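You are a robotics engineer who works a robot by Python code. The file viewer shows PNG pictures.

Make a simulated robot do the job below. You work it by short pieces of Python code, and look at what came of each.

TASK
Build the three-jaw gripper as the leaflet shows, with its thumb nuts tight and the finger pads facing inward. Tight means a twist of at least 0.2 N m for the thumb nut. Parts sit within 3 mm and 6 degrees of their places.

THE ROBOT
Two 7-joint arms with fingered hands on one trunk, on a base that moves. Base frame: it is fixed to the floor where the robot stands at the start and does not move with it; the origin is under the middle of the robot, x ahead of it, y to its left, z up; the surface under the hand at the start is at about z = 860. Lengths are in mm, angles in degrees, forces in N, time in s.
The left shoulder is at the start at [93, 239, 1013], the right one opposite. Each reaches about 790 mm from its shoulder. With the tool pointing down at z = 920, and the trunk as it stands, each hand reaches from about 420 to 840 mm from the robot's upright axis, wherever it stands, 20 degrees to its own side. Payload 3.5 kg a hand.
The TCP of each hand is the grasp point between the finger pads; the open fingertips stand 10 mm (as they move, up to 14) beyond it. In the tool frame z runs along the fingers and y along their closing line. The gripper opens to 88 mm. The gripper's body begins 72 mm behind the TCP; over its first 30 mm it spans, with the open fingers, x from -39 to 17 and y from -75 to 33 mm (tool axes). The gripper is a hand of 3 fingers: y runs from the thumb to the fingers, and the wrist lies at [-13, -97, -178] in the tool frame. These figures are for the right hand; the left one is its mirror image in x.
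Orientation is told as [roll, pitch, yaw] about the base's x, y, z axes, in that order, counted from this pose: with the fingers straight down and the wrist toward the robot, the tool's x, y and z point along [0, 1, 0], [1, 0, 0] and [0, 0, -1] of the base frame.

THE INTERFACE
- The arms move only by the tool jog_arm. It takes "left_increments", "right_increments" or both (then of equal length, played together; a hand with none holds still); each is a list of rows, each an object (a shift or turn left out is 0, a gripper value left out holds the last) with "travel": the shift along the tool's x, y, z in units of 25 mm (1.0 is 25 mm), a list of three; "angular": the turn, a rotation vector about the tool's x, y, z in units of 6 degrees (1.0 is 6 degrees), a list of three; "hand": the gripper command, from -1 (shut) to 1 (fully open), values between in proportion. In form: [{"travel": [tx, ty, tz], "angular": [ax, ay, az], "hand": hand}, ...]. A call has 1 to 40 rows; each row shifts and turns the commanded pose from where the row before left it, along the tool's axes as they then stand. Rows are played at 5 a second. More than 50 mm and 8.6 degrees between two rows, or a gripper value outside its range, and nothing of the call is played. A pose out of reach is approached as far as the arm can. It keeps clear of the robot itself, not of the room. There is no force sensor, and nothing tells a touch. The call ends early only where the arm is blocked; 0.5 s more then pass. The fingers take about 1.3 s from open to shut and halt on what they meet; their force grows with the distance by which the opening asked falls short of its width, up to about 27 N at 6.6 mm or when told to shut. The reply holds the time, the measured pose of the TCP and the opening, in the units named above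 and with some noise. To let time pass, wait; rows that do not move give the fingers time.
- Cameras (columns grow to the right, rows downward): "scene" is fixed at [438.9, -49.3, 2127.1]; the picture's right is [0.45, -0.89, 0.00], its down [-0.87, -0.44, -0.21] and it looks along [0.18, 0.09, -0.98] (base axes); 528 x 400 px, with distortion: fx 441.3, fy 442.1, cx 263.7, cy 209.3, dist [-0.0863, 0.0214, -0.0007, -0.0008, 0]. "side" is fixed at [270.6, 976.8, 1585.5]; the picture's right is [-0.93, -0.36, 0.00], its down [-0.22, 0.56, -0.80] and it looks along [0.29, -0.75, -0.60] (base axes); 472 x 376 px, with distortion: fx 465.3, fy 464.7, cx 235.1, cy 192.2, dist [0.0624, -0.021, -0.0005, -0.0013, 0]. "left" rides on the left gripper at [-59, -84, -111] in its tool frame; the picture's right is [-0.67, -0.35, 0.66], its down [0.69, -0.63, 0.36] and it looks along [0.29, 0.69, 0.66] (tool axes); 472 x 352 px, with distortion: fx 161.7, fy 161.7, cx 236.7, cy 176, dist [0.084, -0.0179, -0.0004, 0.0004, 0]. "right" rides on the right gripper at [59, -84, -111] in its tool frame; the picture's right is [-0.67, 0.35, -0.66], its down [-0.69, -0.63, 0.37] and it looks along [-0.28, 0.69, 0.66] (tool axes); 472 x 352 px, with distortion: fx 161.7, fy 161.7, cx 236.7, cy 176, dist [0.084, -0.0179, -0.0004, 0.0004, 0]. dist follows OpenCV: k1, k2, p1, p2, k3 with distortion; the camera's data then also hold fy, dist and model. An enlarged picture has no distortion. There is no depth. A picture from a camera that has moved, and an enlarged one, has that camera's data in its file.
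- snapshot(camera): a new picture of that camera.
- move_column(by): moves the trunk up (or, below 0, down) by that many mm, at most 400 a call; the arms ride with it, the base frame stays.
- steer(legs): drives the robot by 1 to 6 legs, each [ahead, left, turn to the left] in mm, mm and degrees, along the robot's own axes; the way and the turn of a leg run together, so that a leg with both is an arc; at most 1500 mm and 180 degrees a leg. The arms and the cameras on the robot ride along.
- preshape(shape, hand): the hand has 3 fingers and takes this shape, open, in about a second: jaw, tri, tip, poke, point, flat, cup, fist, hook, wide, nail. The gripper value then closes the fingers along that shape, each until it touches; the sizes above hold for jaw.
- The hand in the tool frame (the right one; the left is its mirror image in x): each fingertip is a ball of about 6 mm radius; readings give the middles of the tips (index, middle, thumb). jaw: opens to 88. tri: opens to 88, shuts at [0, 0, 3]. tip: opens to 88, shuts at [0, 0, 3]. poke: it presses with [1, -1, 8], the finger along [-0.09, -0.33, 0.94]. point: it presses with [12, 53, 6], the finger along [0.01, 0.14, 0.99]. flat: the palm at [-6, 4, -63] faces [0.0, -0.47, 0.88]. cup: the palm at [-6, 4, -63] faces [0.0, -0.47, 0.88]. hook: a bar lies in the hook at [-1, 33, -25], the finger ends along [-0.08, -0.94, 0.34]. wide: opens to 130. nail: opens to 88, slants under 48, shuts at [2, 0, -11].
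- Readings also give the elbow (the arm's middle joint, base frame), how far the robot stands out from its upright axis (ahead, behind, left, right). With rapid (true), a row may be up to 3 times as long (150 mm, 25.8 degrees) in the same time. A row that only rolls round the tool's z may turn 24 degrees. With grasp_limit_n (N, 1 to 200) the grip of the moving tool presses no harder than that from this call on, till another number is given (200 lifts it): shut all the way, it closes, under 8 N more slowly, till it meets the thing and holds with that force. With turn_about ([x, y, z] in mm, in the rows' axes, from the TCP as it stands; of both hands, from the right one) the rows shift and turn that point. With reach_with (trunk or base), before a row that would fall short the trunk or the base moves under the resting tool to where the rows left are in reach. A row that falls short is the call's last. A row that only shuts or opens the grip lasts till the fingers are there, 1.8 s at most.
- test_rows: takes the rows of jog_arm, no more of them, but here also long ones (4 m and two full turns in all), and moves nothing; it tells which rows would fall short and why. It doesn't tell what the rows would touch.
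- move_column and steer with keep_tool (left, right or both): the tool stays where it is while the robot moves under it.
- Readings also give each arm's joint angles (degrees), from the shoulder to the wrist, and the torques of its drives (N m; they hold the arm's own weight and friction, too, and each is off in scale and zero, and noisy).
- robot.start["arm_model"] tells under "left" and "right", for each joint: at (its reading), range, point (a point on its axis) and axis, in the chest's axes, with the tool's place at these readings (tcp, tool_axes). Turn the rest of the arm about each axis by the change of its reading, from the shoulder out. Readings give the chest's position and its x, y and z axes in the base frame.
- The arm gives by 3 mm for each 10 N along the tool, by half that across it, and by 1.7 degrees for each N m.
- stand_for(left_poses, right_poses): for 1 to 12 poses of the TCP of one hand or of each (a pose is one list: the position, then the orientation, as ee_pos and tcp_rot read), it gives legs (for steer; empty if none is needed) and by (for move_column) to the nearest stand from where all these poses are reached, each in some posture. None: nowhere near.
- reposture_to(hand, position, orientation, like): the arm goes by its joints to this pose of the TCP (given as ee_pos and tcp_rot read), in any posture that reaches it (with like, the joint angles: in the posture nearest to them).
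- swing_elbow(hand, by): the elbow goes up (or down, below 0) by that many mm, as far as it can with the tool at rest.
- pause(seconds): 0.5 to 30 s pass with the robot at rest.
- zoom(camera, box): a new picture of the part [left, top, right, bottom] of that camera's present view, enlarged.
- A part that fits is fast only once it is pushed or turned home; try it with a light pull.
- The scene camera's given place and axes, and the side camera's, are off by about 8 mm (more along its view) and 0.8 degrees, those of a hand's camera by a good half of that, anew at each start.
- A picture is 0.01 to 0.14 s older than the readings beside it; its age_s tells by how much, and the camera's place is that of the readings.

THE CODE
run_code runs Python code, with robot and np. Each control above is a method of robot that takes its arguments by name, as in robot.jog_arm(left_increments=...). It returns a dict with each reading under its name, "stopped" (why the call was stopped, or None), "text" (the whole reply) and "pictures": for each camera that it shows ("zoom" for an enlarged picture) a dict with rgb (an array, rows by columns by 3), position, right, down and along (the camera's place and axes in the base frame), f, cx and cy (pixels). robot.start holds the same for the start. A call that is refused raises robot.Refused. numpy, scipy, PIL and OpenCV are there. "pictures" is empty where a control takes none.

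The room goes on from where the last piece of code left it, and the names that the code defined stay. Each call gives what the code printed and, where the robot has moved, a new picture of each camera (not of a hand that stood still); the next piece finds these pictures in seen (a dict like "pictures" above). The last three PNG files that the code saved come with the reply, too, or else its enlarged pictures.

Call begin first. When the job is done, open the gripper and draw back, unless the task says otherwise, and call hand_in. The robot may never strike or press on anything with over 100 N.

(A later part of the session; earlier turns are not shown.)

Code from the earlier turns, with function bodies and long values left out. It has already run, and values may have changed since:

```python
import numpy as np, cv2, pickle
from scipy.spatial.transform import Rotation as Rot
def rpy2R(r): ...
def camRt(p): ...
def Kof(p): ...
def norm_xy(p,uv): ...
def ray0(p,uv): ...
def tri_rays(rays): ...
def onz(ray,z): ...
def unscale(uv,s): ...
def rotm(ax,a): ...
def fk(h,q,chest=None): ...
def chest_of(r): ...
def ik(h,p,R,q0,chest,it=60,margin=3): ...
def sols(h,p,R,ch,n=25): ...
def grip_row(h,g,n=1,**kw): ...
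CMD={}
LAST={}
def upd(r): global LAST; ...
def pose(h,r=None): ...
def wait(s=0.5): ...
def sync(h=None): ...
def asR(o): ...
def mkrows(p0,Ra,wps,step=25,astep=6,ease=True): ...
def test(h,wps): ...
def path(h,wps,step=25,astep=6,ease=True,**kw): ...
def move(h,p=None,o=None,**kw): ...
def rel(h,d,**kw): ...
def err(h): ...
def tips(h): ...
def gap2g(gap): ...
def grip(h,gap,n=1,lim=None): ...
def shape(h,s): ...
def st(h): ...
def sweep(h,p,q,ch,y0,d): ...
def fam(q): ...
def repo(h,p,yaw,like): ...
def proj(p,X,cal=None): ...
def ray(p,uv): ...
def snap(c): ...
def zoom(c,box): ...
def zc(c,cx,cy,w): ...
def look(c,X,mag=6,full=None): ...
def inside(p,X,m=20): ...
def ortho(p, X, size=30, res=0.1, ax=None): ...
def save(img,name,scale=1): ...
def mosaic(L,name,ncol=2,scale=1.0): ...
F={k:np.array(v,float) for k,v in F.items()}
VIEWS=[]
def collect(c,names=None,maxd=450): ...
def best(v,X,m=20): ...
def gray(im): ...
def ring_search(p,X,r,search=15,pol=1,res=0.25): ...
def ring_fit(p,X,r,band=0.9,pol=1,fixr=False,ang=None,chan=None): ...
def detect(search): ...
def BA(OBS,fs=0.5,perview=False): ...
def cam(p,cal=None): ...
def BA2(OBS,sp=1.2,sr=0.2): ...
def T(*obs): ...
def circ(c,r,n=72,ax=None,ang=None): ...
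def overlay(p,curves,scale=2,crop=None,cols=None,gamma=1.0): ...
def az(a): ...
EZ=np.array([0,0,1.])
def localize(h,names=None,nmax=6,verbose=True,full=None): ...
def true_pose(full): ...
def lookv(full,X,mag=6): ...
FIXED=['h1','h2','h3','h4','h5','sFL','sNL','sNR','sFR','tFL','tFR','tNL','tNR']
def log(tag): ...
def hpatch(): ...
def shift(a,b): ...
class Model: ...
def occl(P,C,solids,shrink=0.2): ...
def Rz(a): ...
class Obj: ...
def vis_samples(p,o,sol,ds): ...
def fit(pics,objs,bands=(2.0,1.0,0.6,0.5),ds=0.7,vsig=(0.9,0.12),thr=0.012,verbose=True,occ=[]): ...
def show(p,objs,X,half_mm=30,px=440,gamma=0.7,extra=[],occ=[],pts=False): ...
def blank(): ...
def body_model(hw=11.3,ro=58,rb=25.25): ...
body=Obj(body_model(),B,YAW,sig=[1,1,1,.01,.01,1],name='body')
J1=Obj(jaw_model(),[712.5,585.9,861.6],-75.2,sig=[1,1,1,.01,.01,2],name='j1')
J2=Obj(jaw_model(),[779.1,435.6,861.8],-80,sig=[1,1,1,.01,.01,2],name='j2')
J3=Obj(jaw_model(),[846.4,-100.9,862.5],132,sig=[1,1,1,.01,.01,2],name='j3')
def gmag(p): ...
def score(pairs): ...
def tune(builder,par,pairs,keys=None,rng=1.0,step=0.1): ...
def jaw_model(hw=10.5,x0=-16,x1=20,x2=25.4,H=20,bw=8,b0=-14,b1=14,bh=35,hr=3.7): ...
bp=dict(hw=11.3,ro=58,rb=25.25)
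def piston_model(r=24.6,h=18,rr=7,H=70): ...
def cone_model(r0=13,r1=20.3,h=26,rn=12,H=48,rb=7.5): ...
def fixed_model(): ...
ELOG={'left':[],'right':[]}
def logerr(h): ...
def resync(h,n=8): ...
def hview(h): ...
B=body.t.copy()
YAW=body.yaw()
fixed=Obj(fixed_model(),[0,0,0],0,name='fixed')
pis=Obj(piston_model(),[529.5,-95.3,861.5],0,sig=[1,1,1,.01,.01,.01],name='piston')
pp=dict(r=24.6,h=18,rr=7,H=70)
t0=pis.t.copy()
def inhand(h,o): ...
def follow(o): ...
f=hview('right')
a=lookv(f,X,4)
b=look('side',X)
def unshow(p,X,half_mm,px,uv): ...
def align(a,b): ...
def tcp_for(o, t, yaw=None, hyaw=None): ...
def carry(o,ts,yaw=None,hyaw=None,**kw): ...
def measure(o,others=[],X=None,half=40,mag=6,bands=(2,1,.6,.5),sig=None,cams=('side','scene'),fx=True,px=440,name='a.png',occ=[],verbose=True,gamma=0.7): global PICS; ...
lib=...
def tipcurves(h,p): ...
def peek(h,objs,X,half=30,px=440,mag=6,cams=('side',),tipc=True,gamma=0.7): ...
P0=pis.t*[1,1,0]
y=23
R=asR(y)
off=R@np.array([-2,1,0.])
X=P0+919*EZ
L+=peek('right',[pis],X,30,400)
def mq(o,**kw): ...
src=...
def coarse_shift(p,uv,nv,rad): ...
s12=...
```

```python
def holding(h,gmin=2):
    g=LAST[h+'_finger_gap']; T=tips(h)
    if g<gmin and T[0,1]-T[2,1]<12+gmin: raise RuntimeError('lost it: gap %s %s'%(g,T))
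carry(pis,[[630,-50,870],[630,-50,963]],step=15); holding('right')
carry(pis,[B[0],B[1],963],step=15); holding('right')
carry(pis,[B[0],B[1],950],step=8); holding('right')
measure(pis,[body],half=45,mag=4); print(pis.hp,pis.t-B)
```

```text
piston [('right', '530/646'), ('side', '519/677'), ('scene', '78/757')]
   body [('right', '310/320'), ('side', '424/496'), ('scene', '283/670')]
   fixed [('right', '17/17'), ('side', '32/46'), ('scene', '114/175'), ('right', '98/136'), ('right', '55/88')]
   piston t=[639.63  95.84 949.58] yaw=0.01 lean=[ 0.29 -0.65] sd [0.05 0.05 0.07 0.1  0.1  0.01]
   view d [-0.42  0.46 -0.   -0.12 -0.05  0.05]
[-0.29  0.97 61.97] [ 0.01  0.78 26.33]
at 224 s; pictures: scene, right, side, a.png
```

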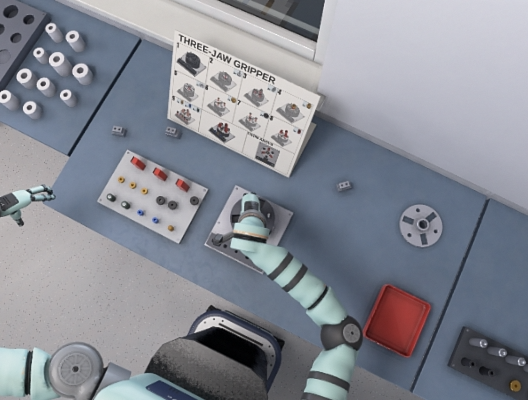

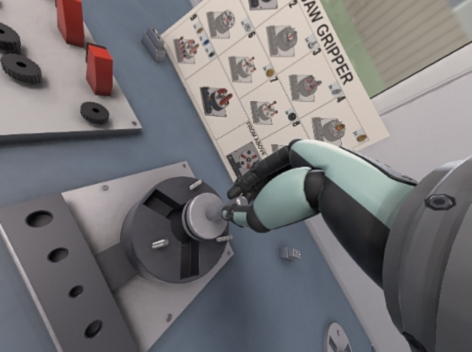

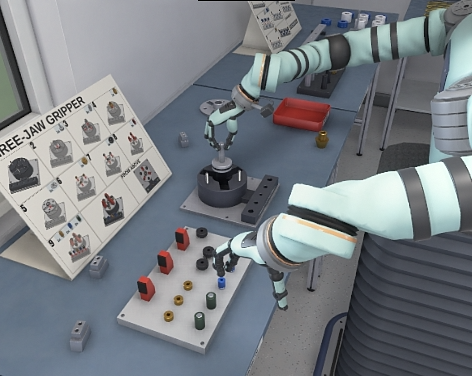

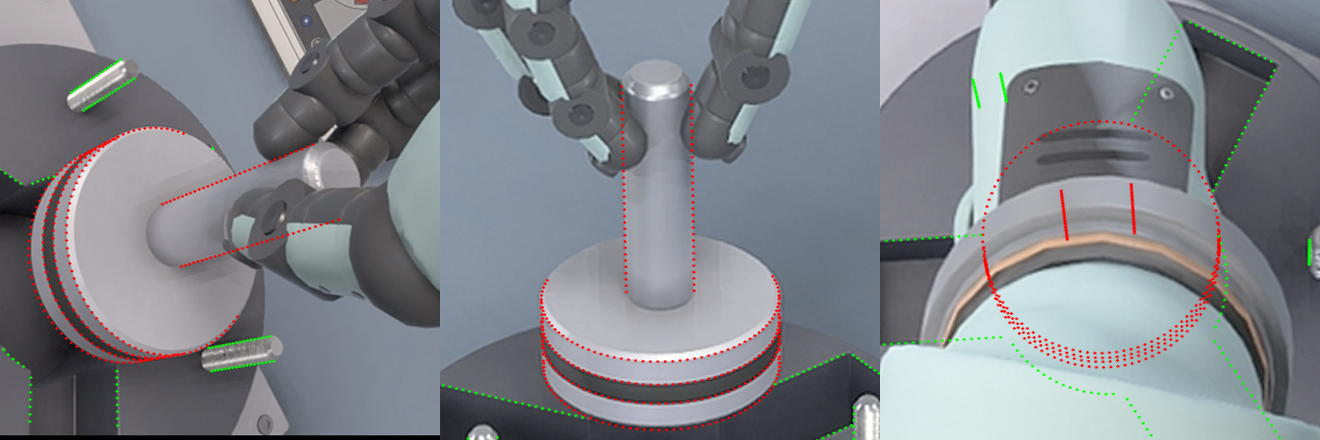

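```python
lib=r'''
def shift_to(o,t,**kw):
    r=rel(o.h,np.array(t,float)-o.t,**kw); follow(o); return r
def servo(o,t,others,tol=0.3,n=4,**kw):
    for i in range(n):
        shift_to(o,t,step=6); measure(o,others,verbose=False,**kw); d=o.t-np.array(t)
        print('  servo off',d,'lean',o.tilt(),'yaw %.1f'%o.yaw(),'gap',LAST[o.h+'_finger_gap'])
        if np.linalg.norm(d[:2])<tol: break
'''
open('lib14.py','w').write(lib); exec(lib)
kw=dict(half=45,mag=4,cams=('side',))
servo(pis,B+3*EZ,[body],**kw)
rel('right',[0,0,-8],step=2); follow(pis); measure(pis,[body],**kw); print(pis.t-B,pis.hp); st('right')
```

```text
servo off [-0.02 -0.97  0.24] lean [0.48 1.  ] yaw 0.0 gap 6.2
  servo off [-0.46 -0.57 -0.54] lean [0.65 0.88] yaw 0.0 gap 6.2
  servo off [-0.08  0.11  0.29] lean [0.56 0.9 ] yaw 0.0 gap 6.2
   piston [('right', '438/649'), ('side', '485/681')]
   body [('right', '417/465'), ('side', '480/597')]
   fixed [('right', '26/26'), ('side', '32/63'), ('right', '84/103'), ('right', '57/88'), ('right', '94/127')]
   piston t=[639.53  94.8  918.1 ] yaw=0.01 lean=[1.04 0.51] sd [0.06 0.05 0.06 0.1  0.11 0.01]
   view d [ 0.04 -1.69  1.73  0.    0.06 -0.01]
[-0.1  -0.26 -5.15] [-1.72 -0.27 62.43]
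right pos [638.8  97.1 977.6] rpy [-0.7 -0.4 23.3] err [ 0.27  0.05 -2.91  0.03 -0.12  0.3 ] gap 6.2 tips [[4.9, 9.1, 3.9], [-8.9, 11.6, 2.6], [0.1, -10.6, 3.2]] q [72, 14, -62, 79, 63, -86, 78]
at 230 s; pictures: scene, right, side, a.png
```

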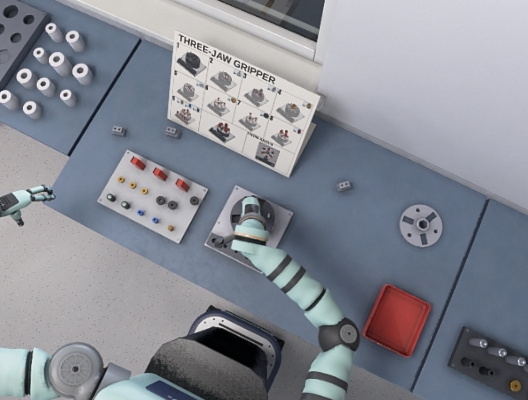

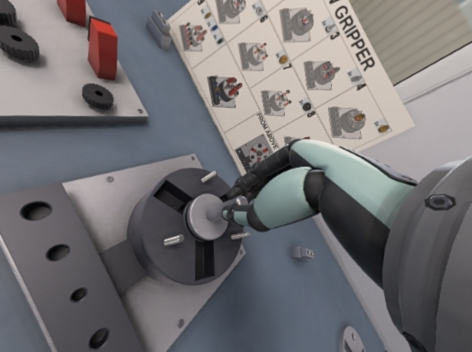

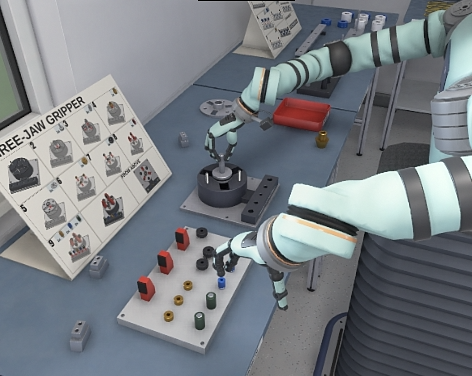

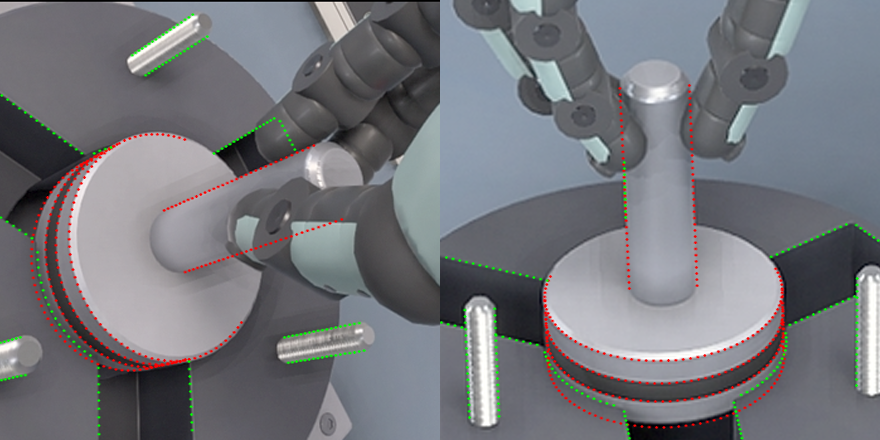

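```python
def body_full():
    m=body_model(**bp); hw=bp['hw']; rb=bp['rb']; ro=bp['ro']; da=np.degrees(np.arcsin(hw/rb)); do=np.degrees(np.arcsin(hw/62))
    for a in(0,120,240):
        ai=np.linspace(a+da,a+120-da,5); ao=np.linspace(a+do,a+120-do,5)
        for i in range(4):
            q=[(rb+.15)*az(ai[i]),(rb+.15)*az(ai[i+1]),62*az(ao[i+1]),62*az(ao[i])]
            q[1]=(rb+.15)*az(ai[i+1]+(1.5 if i<3 else 0)); q[2]=62*az(ao[i+1]+(1.5 if i<3 else 0))
            m.solid([p+[0,0,z] for p in q for z in(0,-50)])
        R=Rz(a); m.solid([R@[x,y,z] for x in(ro,62) for y in(-hw-1,hw+1) for z in(0,-50)]); m.solid([R@[x,y,z] for x in(rb,62) for y in(-hw-1,hw+1) for z in(-21,-50)])
    return m
body.m=body_full()
for dz in [15,15,6,3]:
    rel('right',[0,0,-dz],step=3); follow(pis); measure(pis,[body],verbose=False,**kw); print(pis.t-B,pis.hp,pis.tilt(),err('right')[:3],LAST['right_finger_gap'])
    if pis.hp[2]<59: break
```

```text
[  0.23   0.17 -20.16] [-1.45  0.2  62.44] [1.14 0.34] [ 0.37 -0.45 -1.91] 6.2
[ -0.02   0.02 -35.51] [-1.49 -0.1  62.79] [ 1.59 -0.15] [ 0.97 -0.75 -2.21] 6.2
[ -0.    -0.31 -42.73] [-1.78 -0.21 64.02] [ 1.04 -1.06] [-0.13 -0.55 -1.81] 6.2
[  0.53  -0.56 -45.08] [-2.23  0.18 63.37] [-0.1  -0.16] [-0.03 -1.45 -1.11] 6.2
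at 237 s; pictures: scene, right, side, a.png
```

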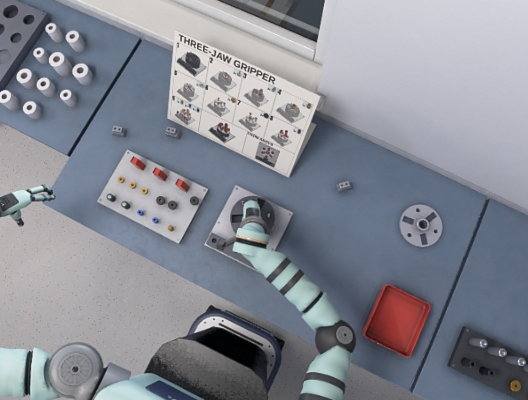

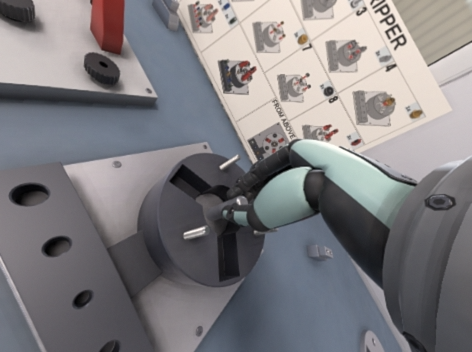

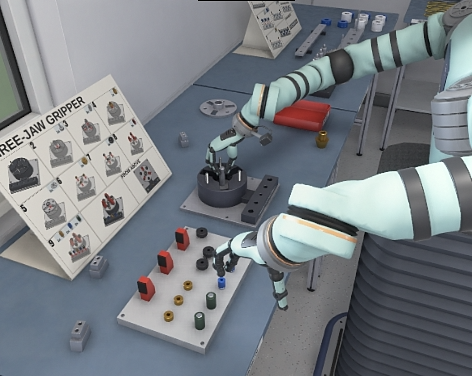

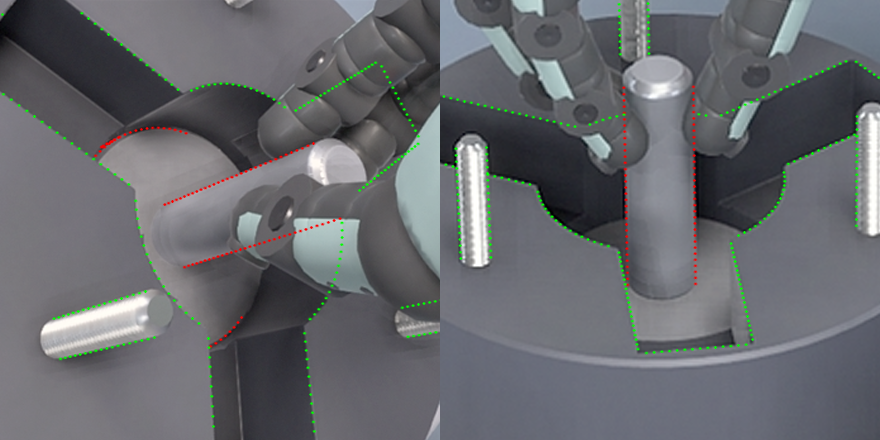

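```python
rel('right',[0,0,-1.5]); grip('right',26); wait(0.5)
rel('right',[0,0,70],step=12); logerr('right')
move('right',[720,-170,1020],35); logerr('right')
ps=look('scene',B); pd=look('side',B)
top=Obj(Model().ring(5.2,70).cyl(7,18,68),[B[0],B[1],879],0,sig=[1,1,3,.01,.01,.01],name='rod'); fit([ps,pd],[top,body],coarse=3); print(top.t-B)
pis.t=top.t.copy(); pis.R=np.eye(3); pis.sig=None
def refind(o,half=32,others=[],X=None,**kw):
    X=o.w([0,0,getattr(o,'zc',10)]) if X is None else X; P=[look('scene',X),look('side',X)]; t0=o.t.copy(); fit(P,[o]+others,bands=(1,.6,.5),coarse=3,**kw); print('   moved',o.t-t0)
    return [show(p,[o]+others,X,half,330) for p in P]
for j in(J1,J2,J3): j.zc=20
mosaic([show(ps,[pis,body],B,45,330),show(pd,[pis,body],B,45,330)]+refind(J3),'a.png',4)
print(np.array(ELOG['right']))
```

```text
rod [('scene', '142/188'), ('side', '163/188')]
   body [('scene', '653/738'), ('side', '551/698')]
   rod t=[640.1   94.64 879.37] yaw=0.00 lean=[-0.  0.] sd [0.03 0.04 0.1  0.01 0.01 0.01]
[  0.47  -0.42 -43.88]
   j3 [('scene', '503/662'), ('side', '361/554')]
   j3 t=[ 846.29 -100.86  862.57] yaw=-48.77 lean=[-0.    0.01] sd [0.03 0.03 0.05 0.01 0.01 0.09]
   moved [-0.1   0.07 -0.01]
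[[-0.9  -0.41  1.8   0.13 -0.05  0.  ]
 [-0.7   0.39  0.9   0.13 -0.05  0.  ]
 [-1.   -0.6  -1.    0.08 -0.18 -0.2 ]
 [-0.19 -0.5  -0.1   0.04 -0.09 -0.2 ]
 [-1.89 -0.2   1.2   0.13 -0.05  0.  ]
 [-0.1   0.09 -0.7  -0.24 -0.21  0.2 ]
 [-1.   -0.91  0.2  -0.24 -0.21  0.2 ]
 [ 1.07 -0.85 -0.71  0.06 -0.21  0.3 ]
 [ 0.5  -0.7  -0.9   0.2  -0.11  0.  ]]
at 245 s; pictures: scene, right, side, a.png
```

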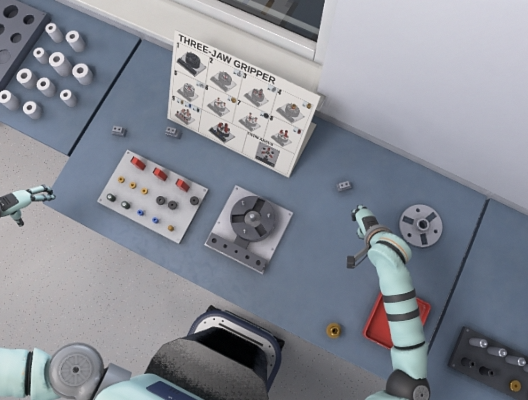

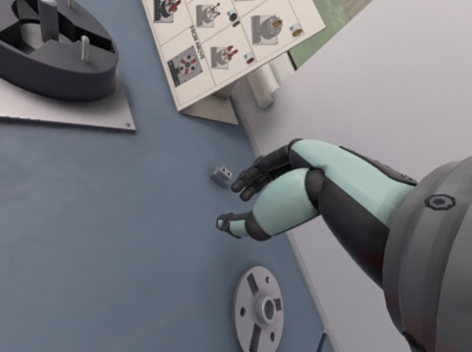

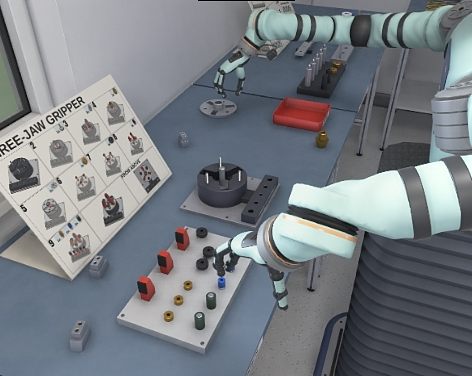

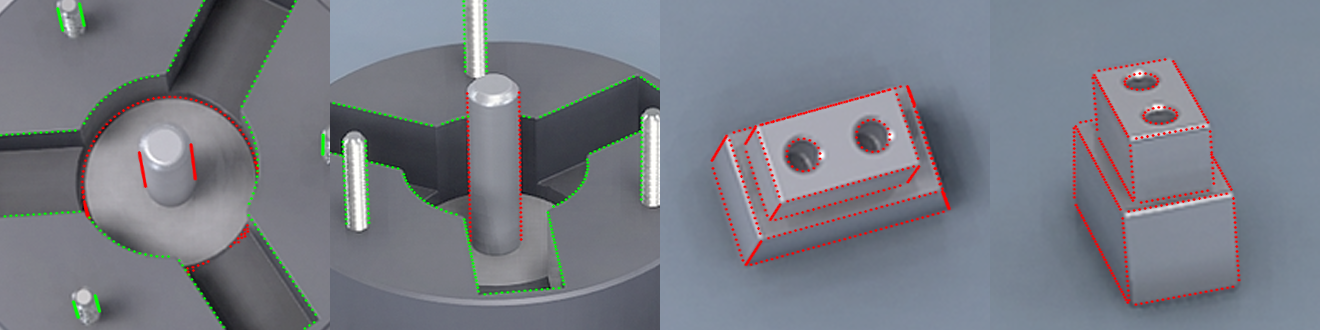

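```python
resync('right')
y=J3.yaw()+90; R=asR(y); G=J3.w([0,0,34.9-2])-R@np.array([-1.5,0,0])
grip('right',32)
print(test('right',[(G+70*EZ,y),(G,y),(G+100*EZ,y),(B+41*az(119)+70*EZ,29),(B+41*az(119)+12*EZ,29)]))
path('right',[(G+70*EZ,y),(G+22*EZ,y)]); logerr('right')
X=J3.w([0,0,25]); f=hview('right'); a=lookv(f,X); b=look('side',X); t0=J3.t.copy(); fit([a,b],[J3],bands=(1,.6),coarse=3); print(J3.t-t0)
if np.linalg.norm(J3.t-t0)<2:
    move('right',G,y,step=8); logerr('right')
mosaic(peek('right',[J3],X,35,440),'a.png',2); st('right')
```

```text
resync right [-0.41 -0.41 -0.14  0.02 -0.14  0.04] 8
right hand would fall short: row 3, 4, 5, 6, 7, 8 (row 3: the arm is stretched; short by 44.0 mm and 2.0 degrees; another posture of the arm reaches the last pose; with reach_with the robot looks for a place from which the rows are in reach)
right fingertips at the last pose, as now bent (base frame): [[639.0, 146.0, 930.0], [646.0, 133.0, 931.0], [602.0, 120.0, 931.0]]
time_s: 247.2
left_ee_pos: [400.3, 560.1, 1100.8]
left_tcp_rot: [-0.1, 0.0, -19.9]
left_finger_gap: 86.7
left_shape: jaw
left_fingertips: [[-4.5, 47.7, 2.9], [9.6, 49.9, 3.2], [0.4, -50.4, 1.1]]
left_joint angles: [74.3, 134.2, -94.1, 105.8, 155.3, -52.7, -40.2]
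left_joint torques: [2.31, 3.96, 4.73, -1.74, 0.25, 0.05, -0.06]
left_elbow: [58.0, 498.0, 1362.0]
right_ee_pos: [810.3, -120.0, 979.3]
right_tcp_rot: [-0.1, 0.2, 39.3]
right_finger_gap: 30.5
right_shape: jaw
right_fingertips: [[4.9, 21.9, 4.5], [-9.5, 22.2, 2.6], [0.5, -21.9, 3.4]]
right_joint angles: [82.4, 14.9, -40.7, 10.1, 95.9, -62.5, -22.4]
right_joint torques: [16.11, 4.14, 1.16, 3.19, 0.18, 0.34, 0.11]
right_elbow: [457.4, -
Traceback (most recent call last):
  File "code40", line 6, in <module>
    path('right',[(G+70*EZ,y),(G+22*EZ,y)]); logerr('right')
    ~~~~^^^^^^^^^^^^^^^^^^^^^^^^^^^^^^^^^^^
RuntimeError: move fell short [-35.   -20.27  61.83  -0.21   0.09  -1.93]
at 247 s; pictures: scene, right, side
```

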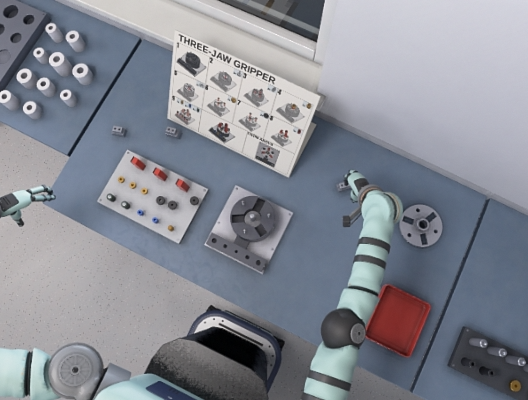

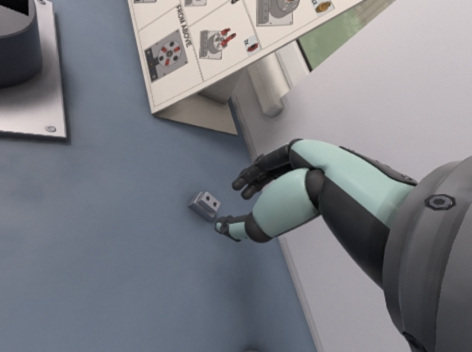

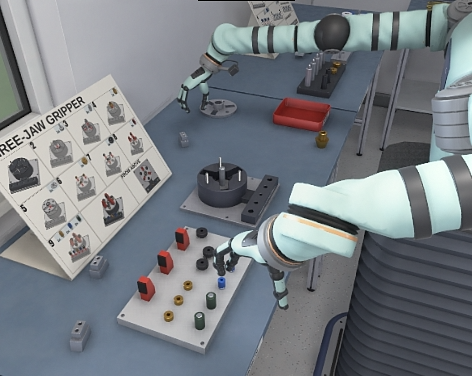

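```python
lib=r'''
if '_path' not in globals(): _path=path
def path(h,wps,check=True,**kw):
    far=sum(np.linalg.norm(np.array(p,float)-CMD[h][0])+3*np.degrees(Rot.from_matrix(asR(o)@CMD[h][1].T).magnitude()) for p,o in wps)
    if check and far>12:
        t=test(h,wps)
        if 'every row is in reach' not in t: raise RuntimeError(t.split('\n')[0])
    return _path(h,wps,**kw)
def column(by,keep='both'):
    r=upd(robot.move_column(by=by,keep_tool=keep) if keep else robot.move_column(by=by)); wait(0.5)
    print('chest',LAST['chest position'],'err',err('left'),err('right'))
    for h in CMD: CMD[h]=pose(h); ELOG[h]=[]
'''
open('lib15.py','w').write(lib); exec(lib)
sync('right'); ELOG['right']=[]
move('right',[720,-170,1030],35); logerr('right'); print(ELOG['right'])
move('left',[520,480,1120],0)
column(-110); st('left'); st('right')
print(test('right',[(G+70*EZ,y),(G,y),(G+100*EZ,y),(B+41*az(119)+70*EZ,29),(B+41*az(119)+12*EZ,29)]))
print(test('right',[([840,-356,960],0),([840,-356,880],0)]))
print(test('right',[([458,-241,980],0),([458,-241,900],0)]))
```

```text
[array([-0.8 , -2.4 , -0.1 ,  0.22,  0.03,  0.1 ])]
chest [136.8, 0.8, 1118.4] err [-0.2  0.1  0.1 -0.1  0.  -0.3] [ 0.2  -1.6   0.3   0.22  0.03  0.1 ]
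left pos [ 519.8  480.1 1120.1] rpy [-0.1  0.  -0.3] err [0. 0. 0. 0. 0. 0.] gap 86.7 tips [[-4.5, 47.7, 2.9], [9.6, 49.9, 3.2], [0.4, -50.4, 1.1]] q [68, 130, -51, 110, 136, -66, 24]
right pos [ 720.2 -171.6 1030.3] rpy [ 0.2 -0.1 35.1] err [0. 0. 0. 0. 0. 0.] gap 30.5 tips [[4.9, 21.9, 4.5], [-9.5, 22.2, 2.6], [0.5, -21.9, 3.4]] q [78, 57, -41, 90, 104, -90, 38]
every row is in reach
right fingertips at the last pose, as now bent (base frame): [[635.0, 145.0, 931.0], [642.0, 133.0, 932.0], [599.0, 119.0, 932.0]]
every row is in reach
right fingertips at the last pose, as now bent (base frame): [[861.0, -351.0, 876.0], [861.0, -365.0, 877.0], [817.0, -356.0, 877.0]]
right hand would fall short: row 4, 5, 6, 7 (row 4: joint 4 at its end (1 is at the shoulder); short by 7.0 mm and 1.0 degrees; the last pose is in reach with the trunk moved by 50.0 mm; with reach_with the robot looks for a place from which the rows are in reach)
right fingertips at the last pose, as now bent (base frame): [[479.0, -237.0, 896.0], [479.0, -251.0, 897.0], [435.0, -242.0, 897.0]]
at 255 s; pictures: scene, right, left, side
```

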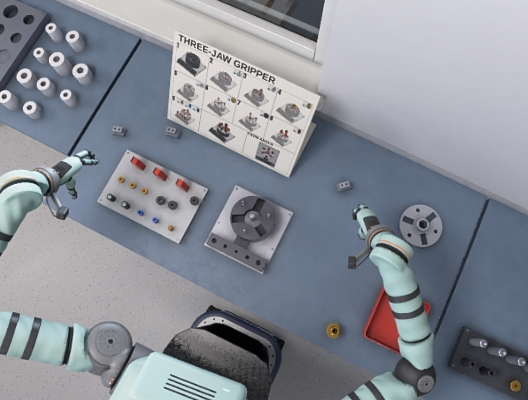

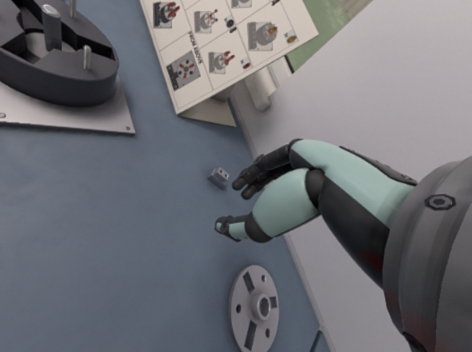

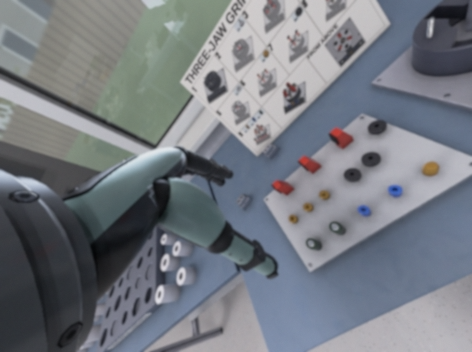

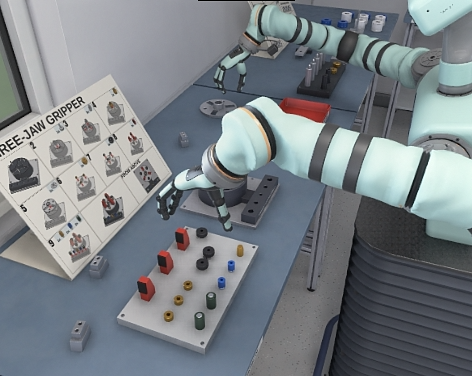

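```python
CIT={}
for h in ['left','right']:
    S=np.array([(v['full']['position']-np.array(v['last'][h+'_ee_pos']))@rpy2R(v['last'][h+'_tcp_rot']) for v in VIEWS if v['cam']==h]); print(h,S.mean(0),S.std(0))
CIT={'left':np.array([-59.3,-84.2,-111.2]),'right':np.array([59.3,-84.2,-111.2])}
lib=r'''
def view_tcp(f):
    h=f['cam']; v=f['view']; Q=Rot.from_rotvec(np.radians(v['d'][3:])).as_matrix()
    c=Q@(np.array(f['position'])-v['tcp'])+v['tcp']+v['d'][:3]
    return c-CMD[h][1]@CIT[h]
def vis_sync(h,objs,X,mag=6,gain=0.7,fx=True,occ=[]):
    # locate the hand against resting objects and correct my copy of the commanded pose
    f=hview(h); P=[lookv(f,X,mag)]
    if fx:
        for k in sorted(FIXED,key=lambda k:np.linalg.norm(F[k]-f['position'])):
            if len(P)<3 and inside(f,F[k],14) and np.linalg.norm(F[k]-f['position'])<240 and not any(inside(z,F[k],30) for z in P): P.append(lookv(f,F[k],4))
    sg=[o.sig for o in objs]
    for o in objs: o.sig=None
    fit(P,objs+([fixed] if fx else []),bands=(1.2,1,.6),coarse=3,occ=occ)
    for o,s in zip(objs,sg): o.sig=s
    e=view_tcp(f)-CMD[h][0]; print('   true-cmd',e,'reading-cmd',err(h))
    if np.linalg.norm(e)>5: raise RuntimeError('large offset')
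    CMD[h]=(CMD[h][0]+gain*e,CMD[h][1]); return P[0]
'''
open('lib16.py','w').write(lib); exec(lib)
move('left',[380,580,1040],-20)
path('right',[(G+70*EZ,y),(G+20*EZ,y)])
X=J3.w([0,0,25]); a=vis_sync('right',[J3],X)
move('right',G,y,step=8)
mosaic([show(a,[J3],X,35,400)]+peek('right',[J3],X,35,400),'a.png',3); st('right')
```

```text
left [ -60.11  -85.57 -110.72] [1.17 0.4  1.1 ]
right [  59.48  -84.27 -111.4 ] [0.86 0.78 0.58]
   j3 [('right', '408/544')]
   fixed []
   view d [ 0.63 -0.3  -0.98 -0.06 -0.26  0.02]
   true-cmd [-1.07  0.22 -1.31] reading-cmd [-0.7  -0.07  0.03 -0.   -0.   -0.13]
right pos [ 846.  -101.3  897.2] rpy [ 0.   0.  41.1] err [ 0.7  -1.57  1.73 -0.   -0.   -0.13] gap 30.5 tips [[4.9, 21.9, 4.5], [-9.5, 22.2, 2.6], [0.5, -21.9, 3.4]] q [88, 21, -40, 24, 93, -69, -11]
at 263 s; pictures: scene, right, left, side, a.png
```

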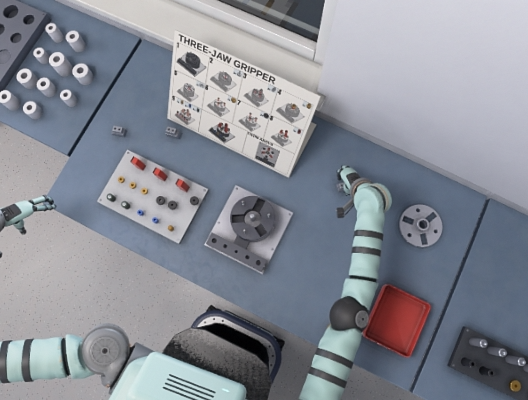

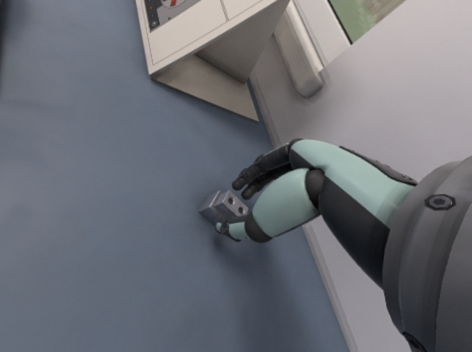

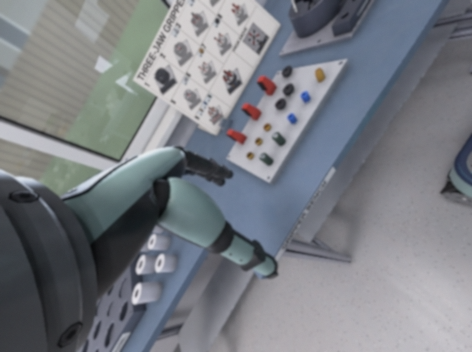

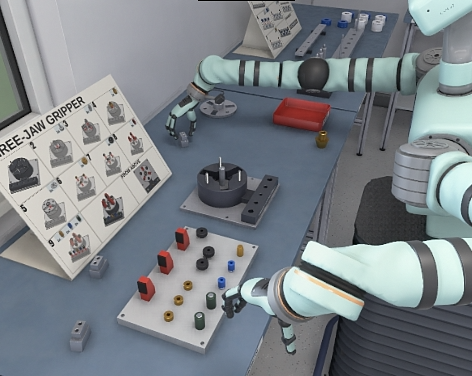

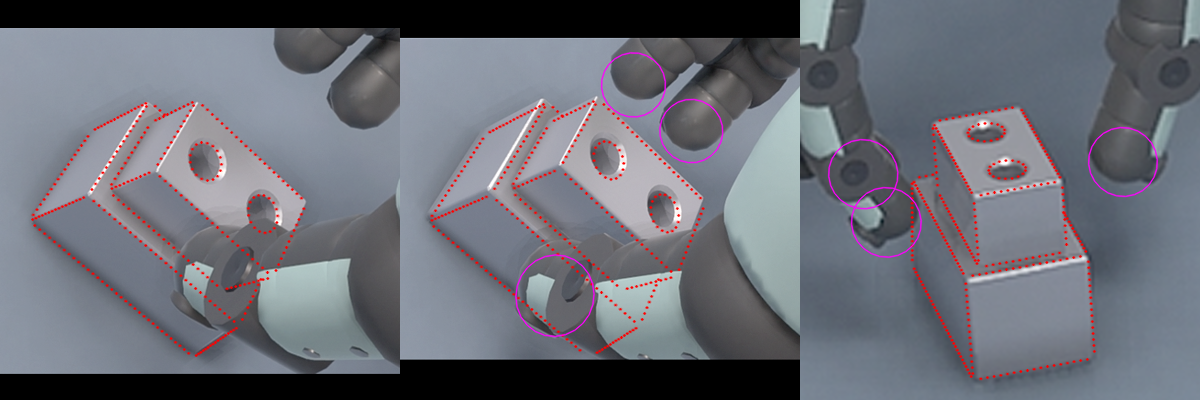

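```python
CIT['left']=np.array([-59.7,-84.8,-111.0])
CMD['right']=(CMD['right'][0]+[0.3,-0.3,1.2],CMD['right'][1]); move('right',G-0.5*EZ,y)
grip('right',0,lim=6); wait(0.7); st('right'); inhand('right',J3)
rel('right',[0,0,7],step=3); follow(J3); J3.sig=[2,2,2,3,3,3]
kw=dict(half=35,mag=6,cams=('side',))
measure(J3,fx=False,**kw); print(J3.hp); wait(2); mq(J3,fx=False,**kw); print(J3)
```

```text
right pos [ 844.6 -100.3  895. ] rpy [ 0.   0.  41.2] err [-0.7  -0.57  0.03 -0.   -0.   -0.03] gap 9.0 tips [[5.5, 10.9, 4.1], [-10.1, 11.6, 3.7], [-0.1, -13.0, 3.5]] q [87, 21, -40, 24, 93, -68, -11]
   j3 [('right', '425/543'), ('side', '364/555')]
   j3 t=[844.11 -99.86 866.87] yaw=-48.25 lean=[ 4.07 -3.45] sd [0.33 0.6  0.4  0.13 0.13 0.11]
   view d [ 0.14  0.27 -0.97 -0.05 -0.03 -0.07]
[ 0.69 -0.98 35.1 ]
t 269.7 hp [-0.06 -1.08 34.43] lean [ 3.21 -2.4 ] z 867.5 gap 9.0 [[5.5, 10.9, 4.1], [-10.0, 11.5, 3.0], [-0.1, -13.0, 3.5]]
j3 t=[ 844.53 -100.49  867.54] yaw=-48.68 lean=[ 3.21 -2.4 ]
at 270 s; pictures: scene, right, side, a.png
```

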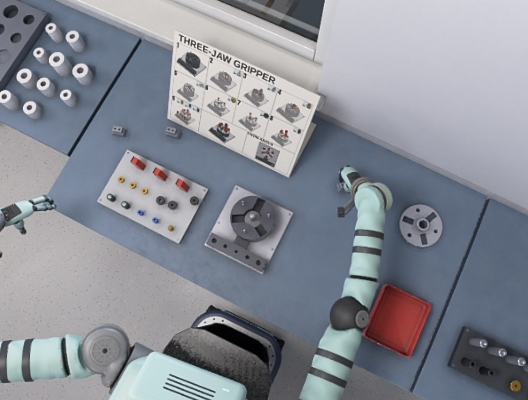

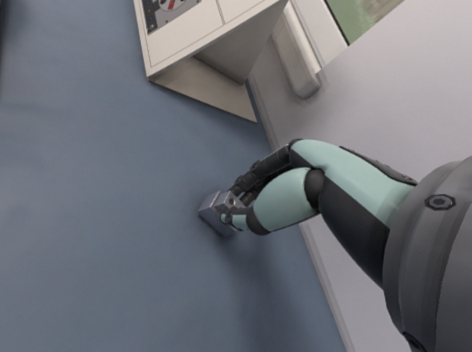

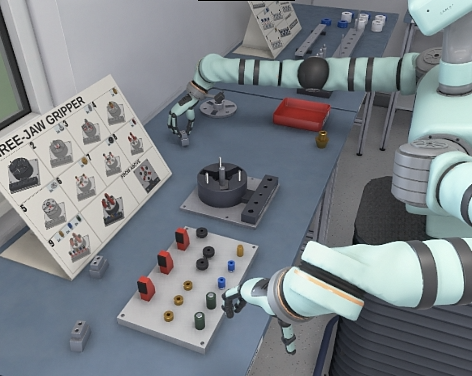

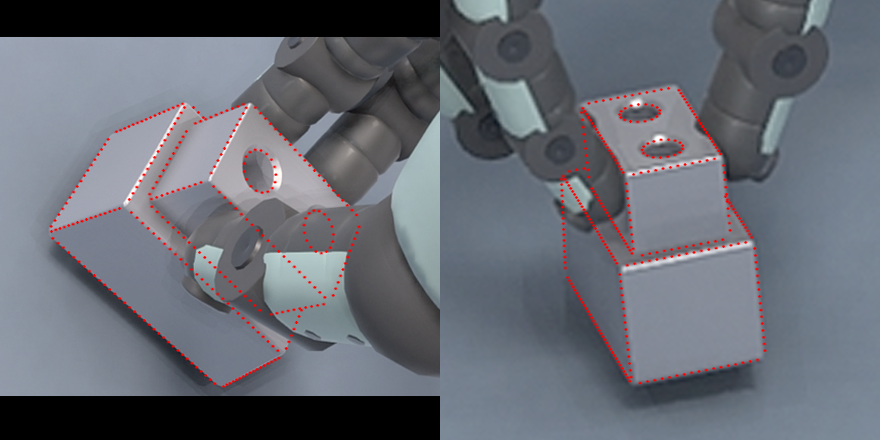

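```python
def slot(A,r=40.8,dz=-21): return B+r*az(A+YAW)+dz*EZ
def jyaw(A): return A+YAW+180
pis.m=piston_model(**pp)
rel('right',[0,0,95],step=15); follow(J3); holding('right')
carry(J3,[slot(120,dz=40)],yaw=jyaw(120),step=18); holding('right')
carry(J3,[slot(120,dz=12)],yaw=jyaw(120),step=8); holding('right')
measure(J3,[body],occ=[pis],**kw); print(J3.hp,J3.t-slot(120,dz=12)); st('right')
```

```text
j3 [('right', '431/543'), ('side', '390/585')]
   body [('right', '130/229'), ('side', '481/654')]
   fixed [('side', '42/114'), ('right', '74/100'), ('right', '106/124'), ('right', '46/79')]
   j3 t=[618.06 131.7  936.58] yaw=-60.53 lean=[ 0.64 -1.13] sd [0.05 0.07 0.07 0.12 0.11 0.1 ]
   view d [ 0.12 -0.37 -1.11  0.05  0.11  0.  ]
[ 1.54 -2.03 32.97] [-1.68  1.01  1.33]
right pos [619.  132.6 970.2] rpy [-3.9 -1.  29.3] err [-0.07 -0.49  0.59  0.11 -0.14  0.23] gap 9.0 tips [[5.5, 10.9, 4.1], [-10.0, 11.5, 3.0], [-0.1, -13.0, 3.5]] q [94, 18, -63, 89, 80, -100, 88]
at 279 s; pictures: scene, right, side, a.png
```

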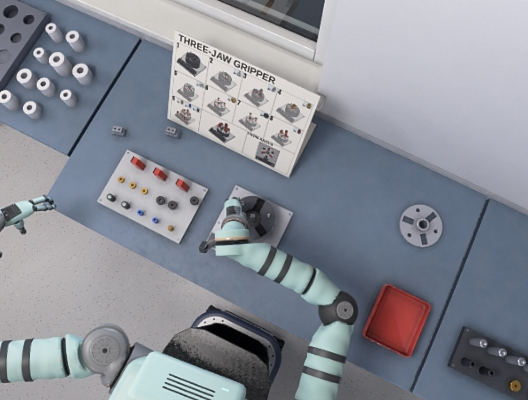

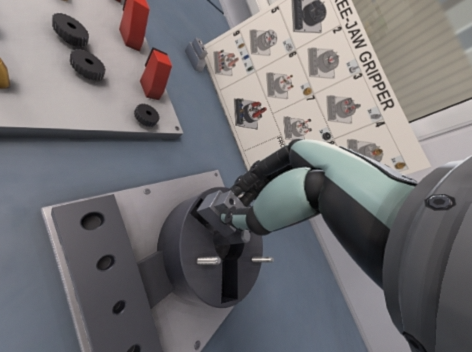

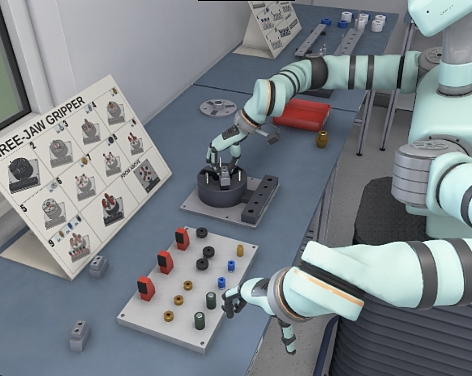

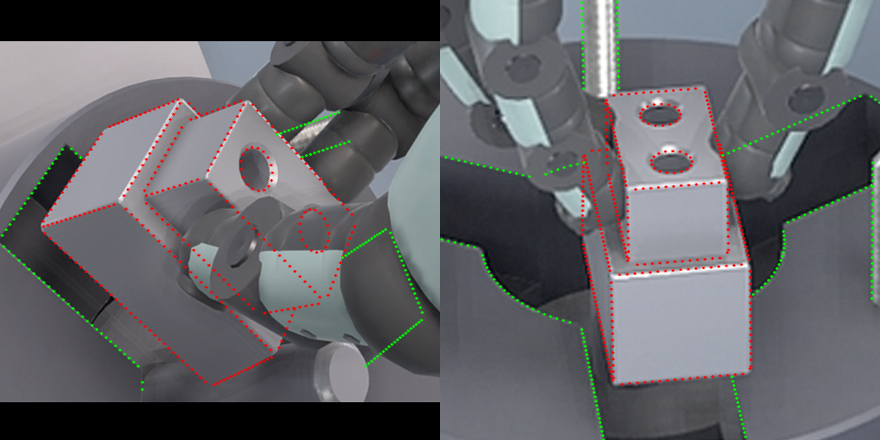

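```python
lib=r'''
def descend(o,tgt,others,dzs,slip=2.0,gain=0.0,**kw):
    hz=o.hp[2]
    for dz in dzs:
        d=np.array(tgt)-o.t; rel(o.h,[gain*d[0],gain*d[1],-dz],step=2.5); follow(o); measure(o,others,verbose=False,**kw)
        print('  down: off',o.t-np.array(tgt),'lean',o.tilt(),'yaw %.1f'%o.yaw(),'hp',o.hp,'gap',LAST[o.h+'_finger_gap'])
        if o.hp[2]<hz-slip: print('  it stopped following'); return False
    return True
'''
open('lib17.py','w').write(lib); exec(lib)
carry(J3,[slot(120,dz=5)],yaw=jyaw(120),step=5); measure(J3,[body],occ=[pis],verbose=False,**kw)
servo(J3,slot(120,dz=2),[body],tol=0.3,n=5,occ=[pis],**kw)
descend(J3,slot(120),[body],[5,5],occ=[pis],**kw)
```

```text
servo off [ 0.31 -0.9   0.77] lean [ 0.37 -0.25] yaw -61.2 gap 9.0
  servo off [ 0.16 -0.06 -0.98] lean [ 0.42 -0.24] yaw -61.2 gap 9.0
  down: off [-0.15  0.89 16.43] lean [1.63 0.29] yaw -60.8 hp [ 1.21 -3.54 33.76] gap 9.0
  down: off [-0.26  0.7  12.38] lean [0.27 1.11] yaw -60.9 hp [ 1.   -3.72 32.82] gap 9.3
at 286 s; pictures: scene, right, side, a.png
```

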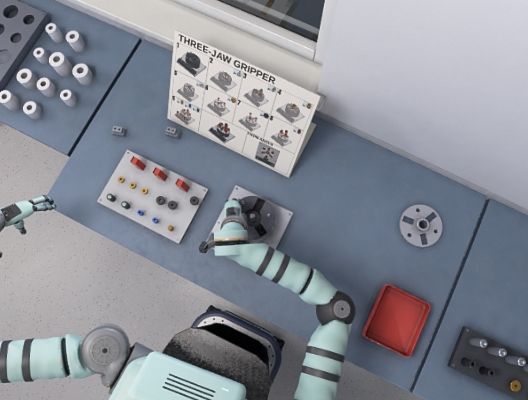

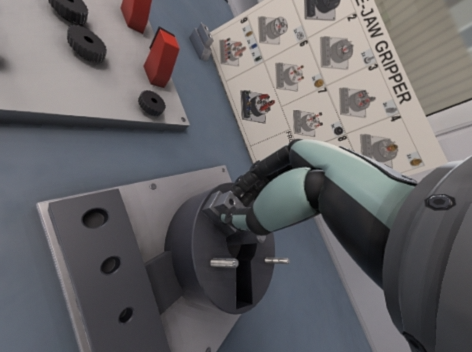

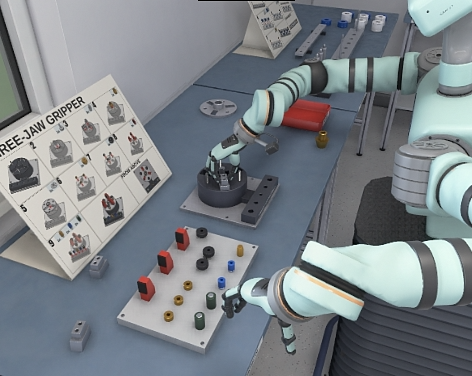

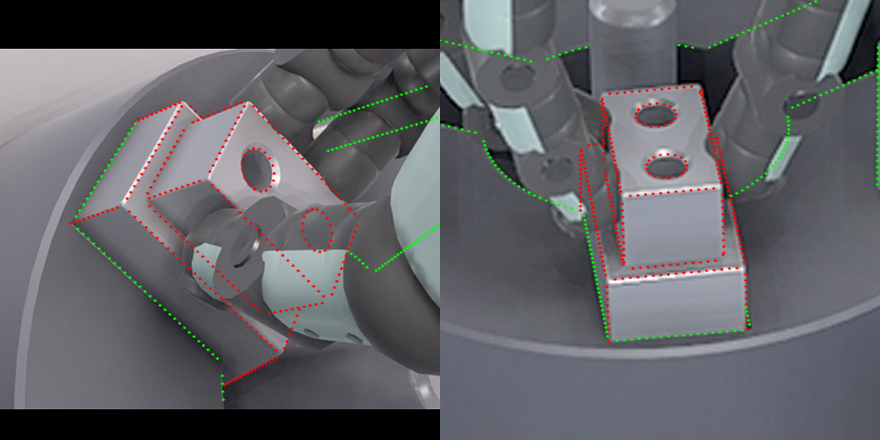

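```python
descend(J3,slot(120),[body],[7,4,2],occ=[pis],**kw); st('right')
grip('right',22); wait(0.3); rel('right',[0,0,60],step=10)
move('right',[600,-150,1040],20); logerr('right')
J3.sig=[1,1,1,1,1,1]; L=refind(J3,others=[body],occ=[pis]); print(J3.t-slot(120),np.linalg.norm((J3.t-B)[:2]))
L+=refind(J1)+refind(J2); mosaic(L[0::2]+L[1::2],'a.png',3)
```

```text
down: off [-0.36  0.37  5.26] lean [0.98 0.64] yaw -61.0 hp [ 0.78 -3.96 32.96] gap 10.4
  down: off [-0.38  0.22  1.51] lean [1.28 1.16] yaw -60.9 hp [ 0.63 -4.05 32.71] gap 10.8
  down: off [-0.37  0.28 -0.02] lean [0.59 0.91] yaw -61.0 hp [ 0.64 -4.   32.25] gap 11.0
right pos [620.5 134.7 935.3] rpy [-4.9 -0.7 28.9] err [-0.86  0.01  0.84  0.22  0.28  0.12] gap 11.0 tips [[4.5, 9.8, 3.3], [-9.0, 11.1, 3.2], [-0.6, -12.9, 2.1]] q [92, 16, -66, 88, 76, -98, 88]
Traceback (most recent call last):
  File "code46", line 3, in <module>
    grip('right',22); wait(0.3); rel('right',[0,0,60],step=10)
                      ~~~~^^^^^
Refused: 0.3 is not a number from 0.5 to 30
at 292 s; pictures: scene, right, side, a.png
```

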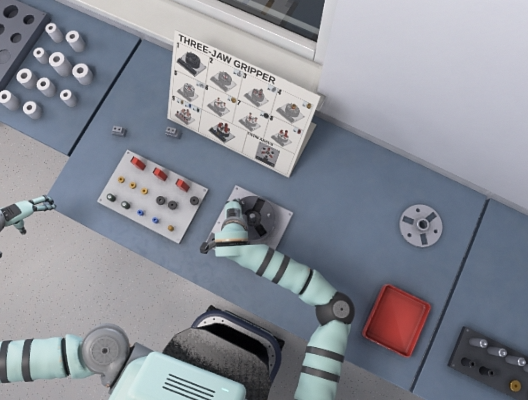

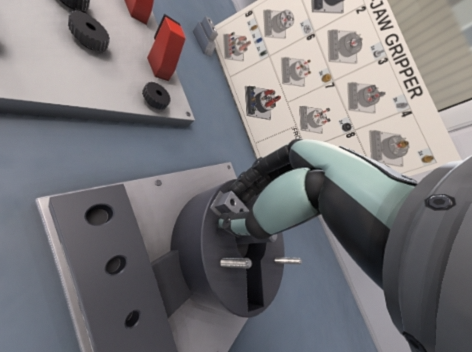

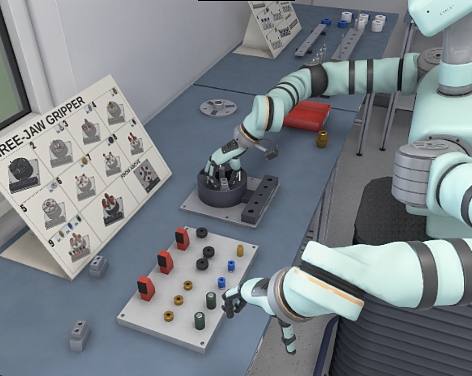

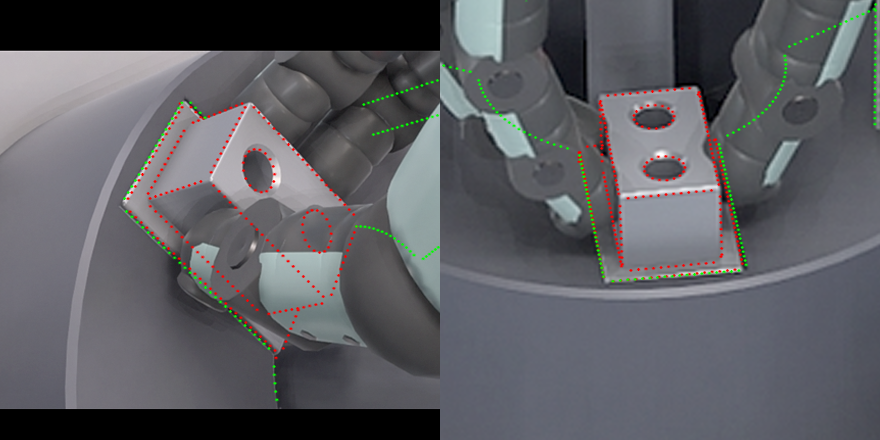

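```python
wait(0.5); rel('right',[0,0,60],step=10)
move('right',[620,-190,1040],20); logerr('right')
J3.sig=[1,1,1,1,1,1]; L=refind(J3,others=[body],occ=[pis]); print(J3.t-slot(120),np.linalg.norm((J3.t-B)[:2]))
L+=refind(J1)+refind(J2); mosaic(L[0::2]+L[1::2],'a.png',3)
# leaflet corners
zs=zoom('scene',[150,20,340,190]); zd=zoom('side',[0,60,200,290]); mosaic([zs,zd],'b.png',2,1.5)
```

```text
j3 [('scene', '432/538'), ('side', '313/418')]
   body [('scene', '610/738'), ('side', '524/698')]
   j3 t=[619.54 131.42 902.09] yaw=-60.88 lean=[0.1  0.23] sd [0.06 0.07 0.06 0.14 0.13 0.11]
   moved [ 0.17  0.45 -0.14]
[-0.2   0.73 -0.16] 41.532923238945806
   j1 [('scene', '365/564'), ('side', '444/548')]
   j1 t=[712.75 585.84 860.87] yaw=105.03 lean=[0. 0.] sd [0.03 0.03 0.06 0.01 0.01 0.09]
   moved [ 0.21 -0.03 -0.19]
   j2 [('scene', '459/547'), ('side', '397/544')]
   j2 t=[778.97 435.61 861.68] yaw=-80.55 lean=[0. 0.] sd [0.03 0.03 0.05 0.01 0.01 0.1 ]
   moved [0.   0.1  0.07]
at 298 s; pictures: scene, right, side, a.png, b.png
```

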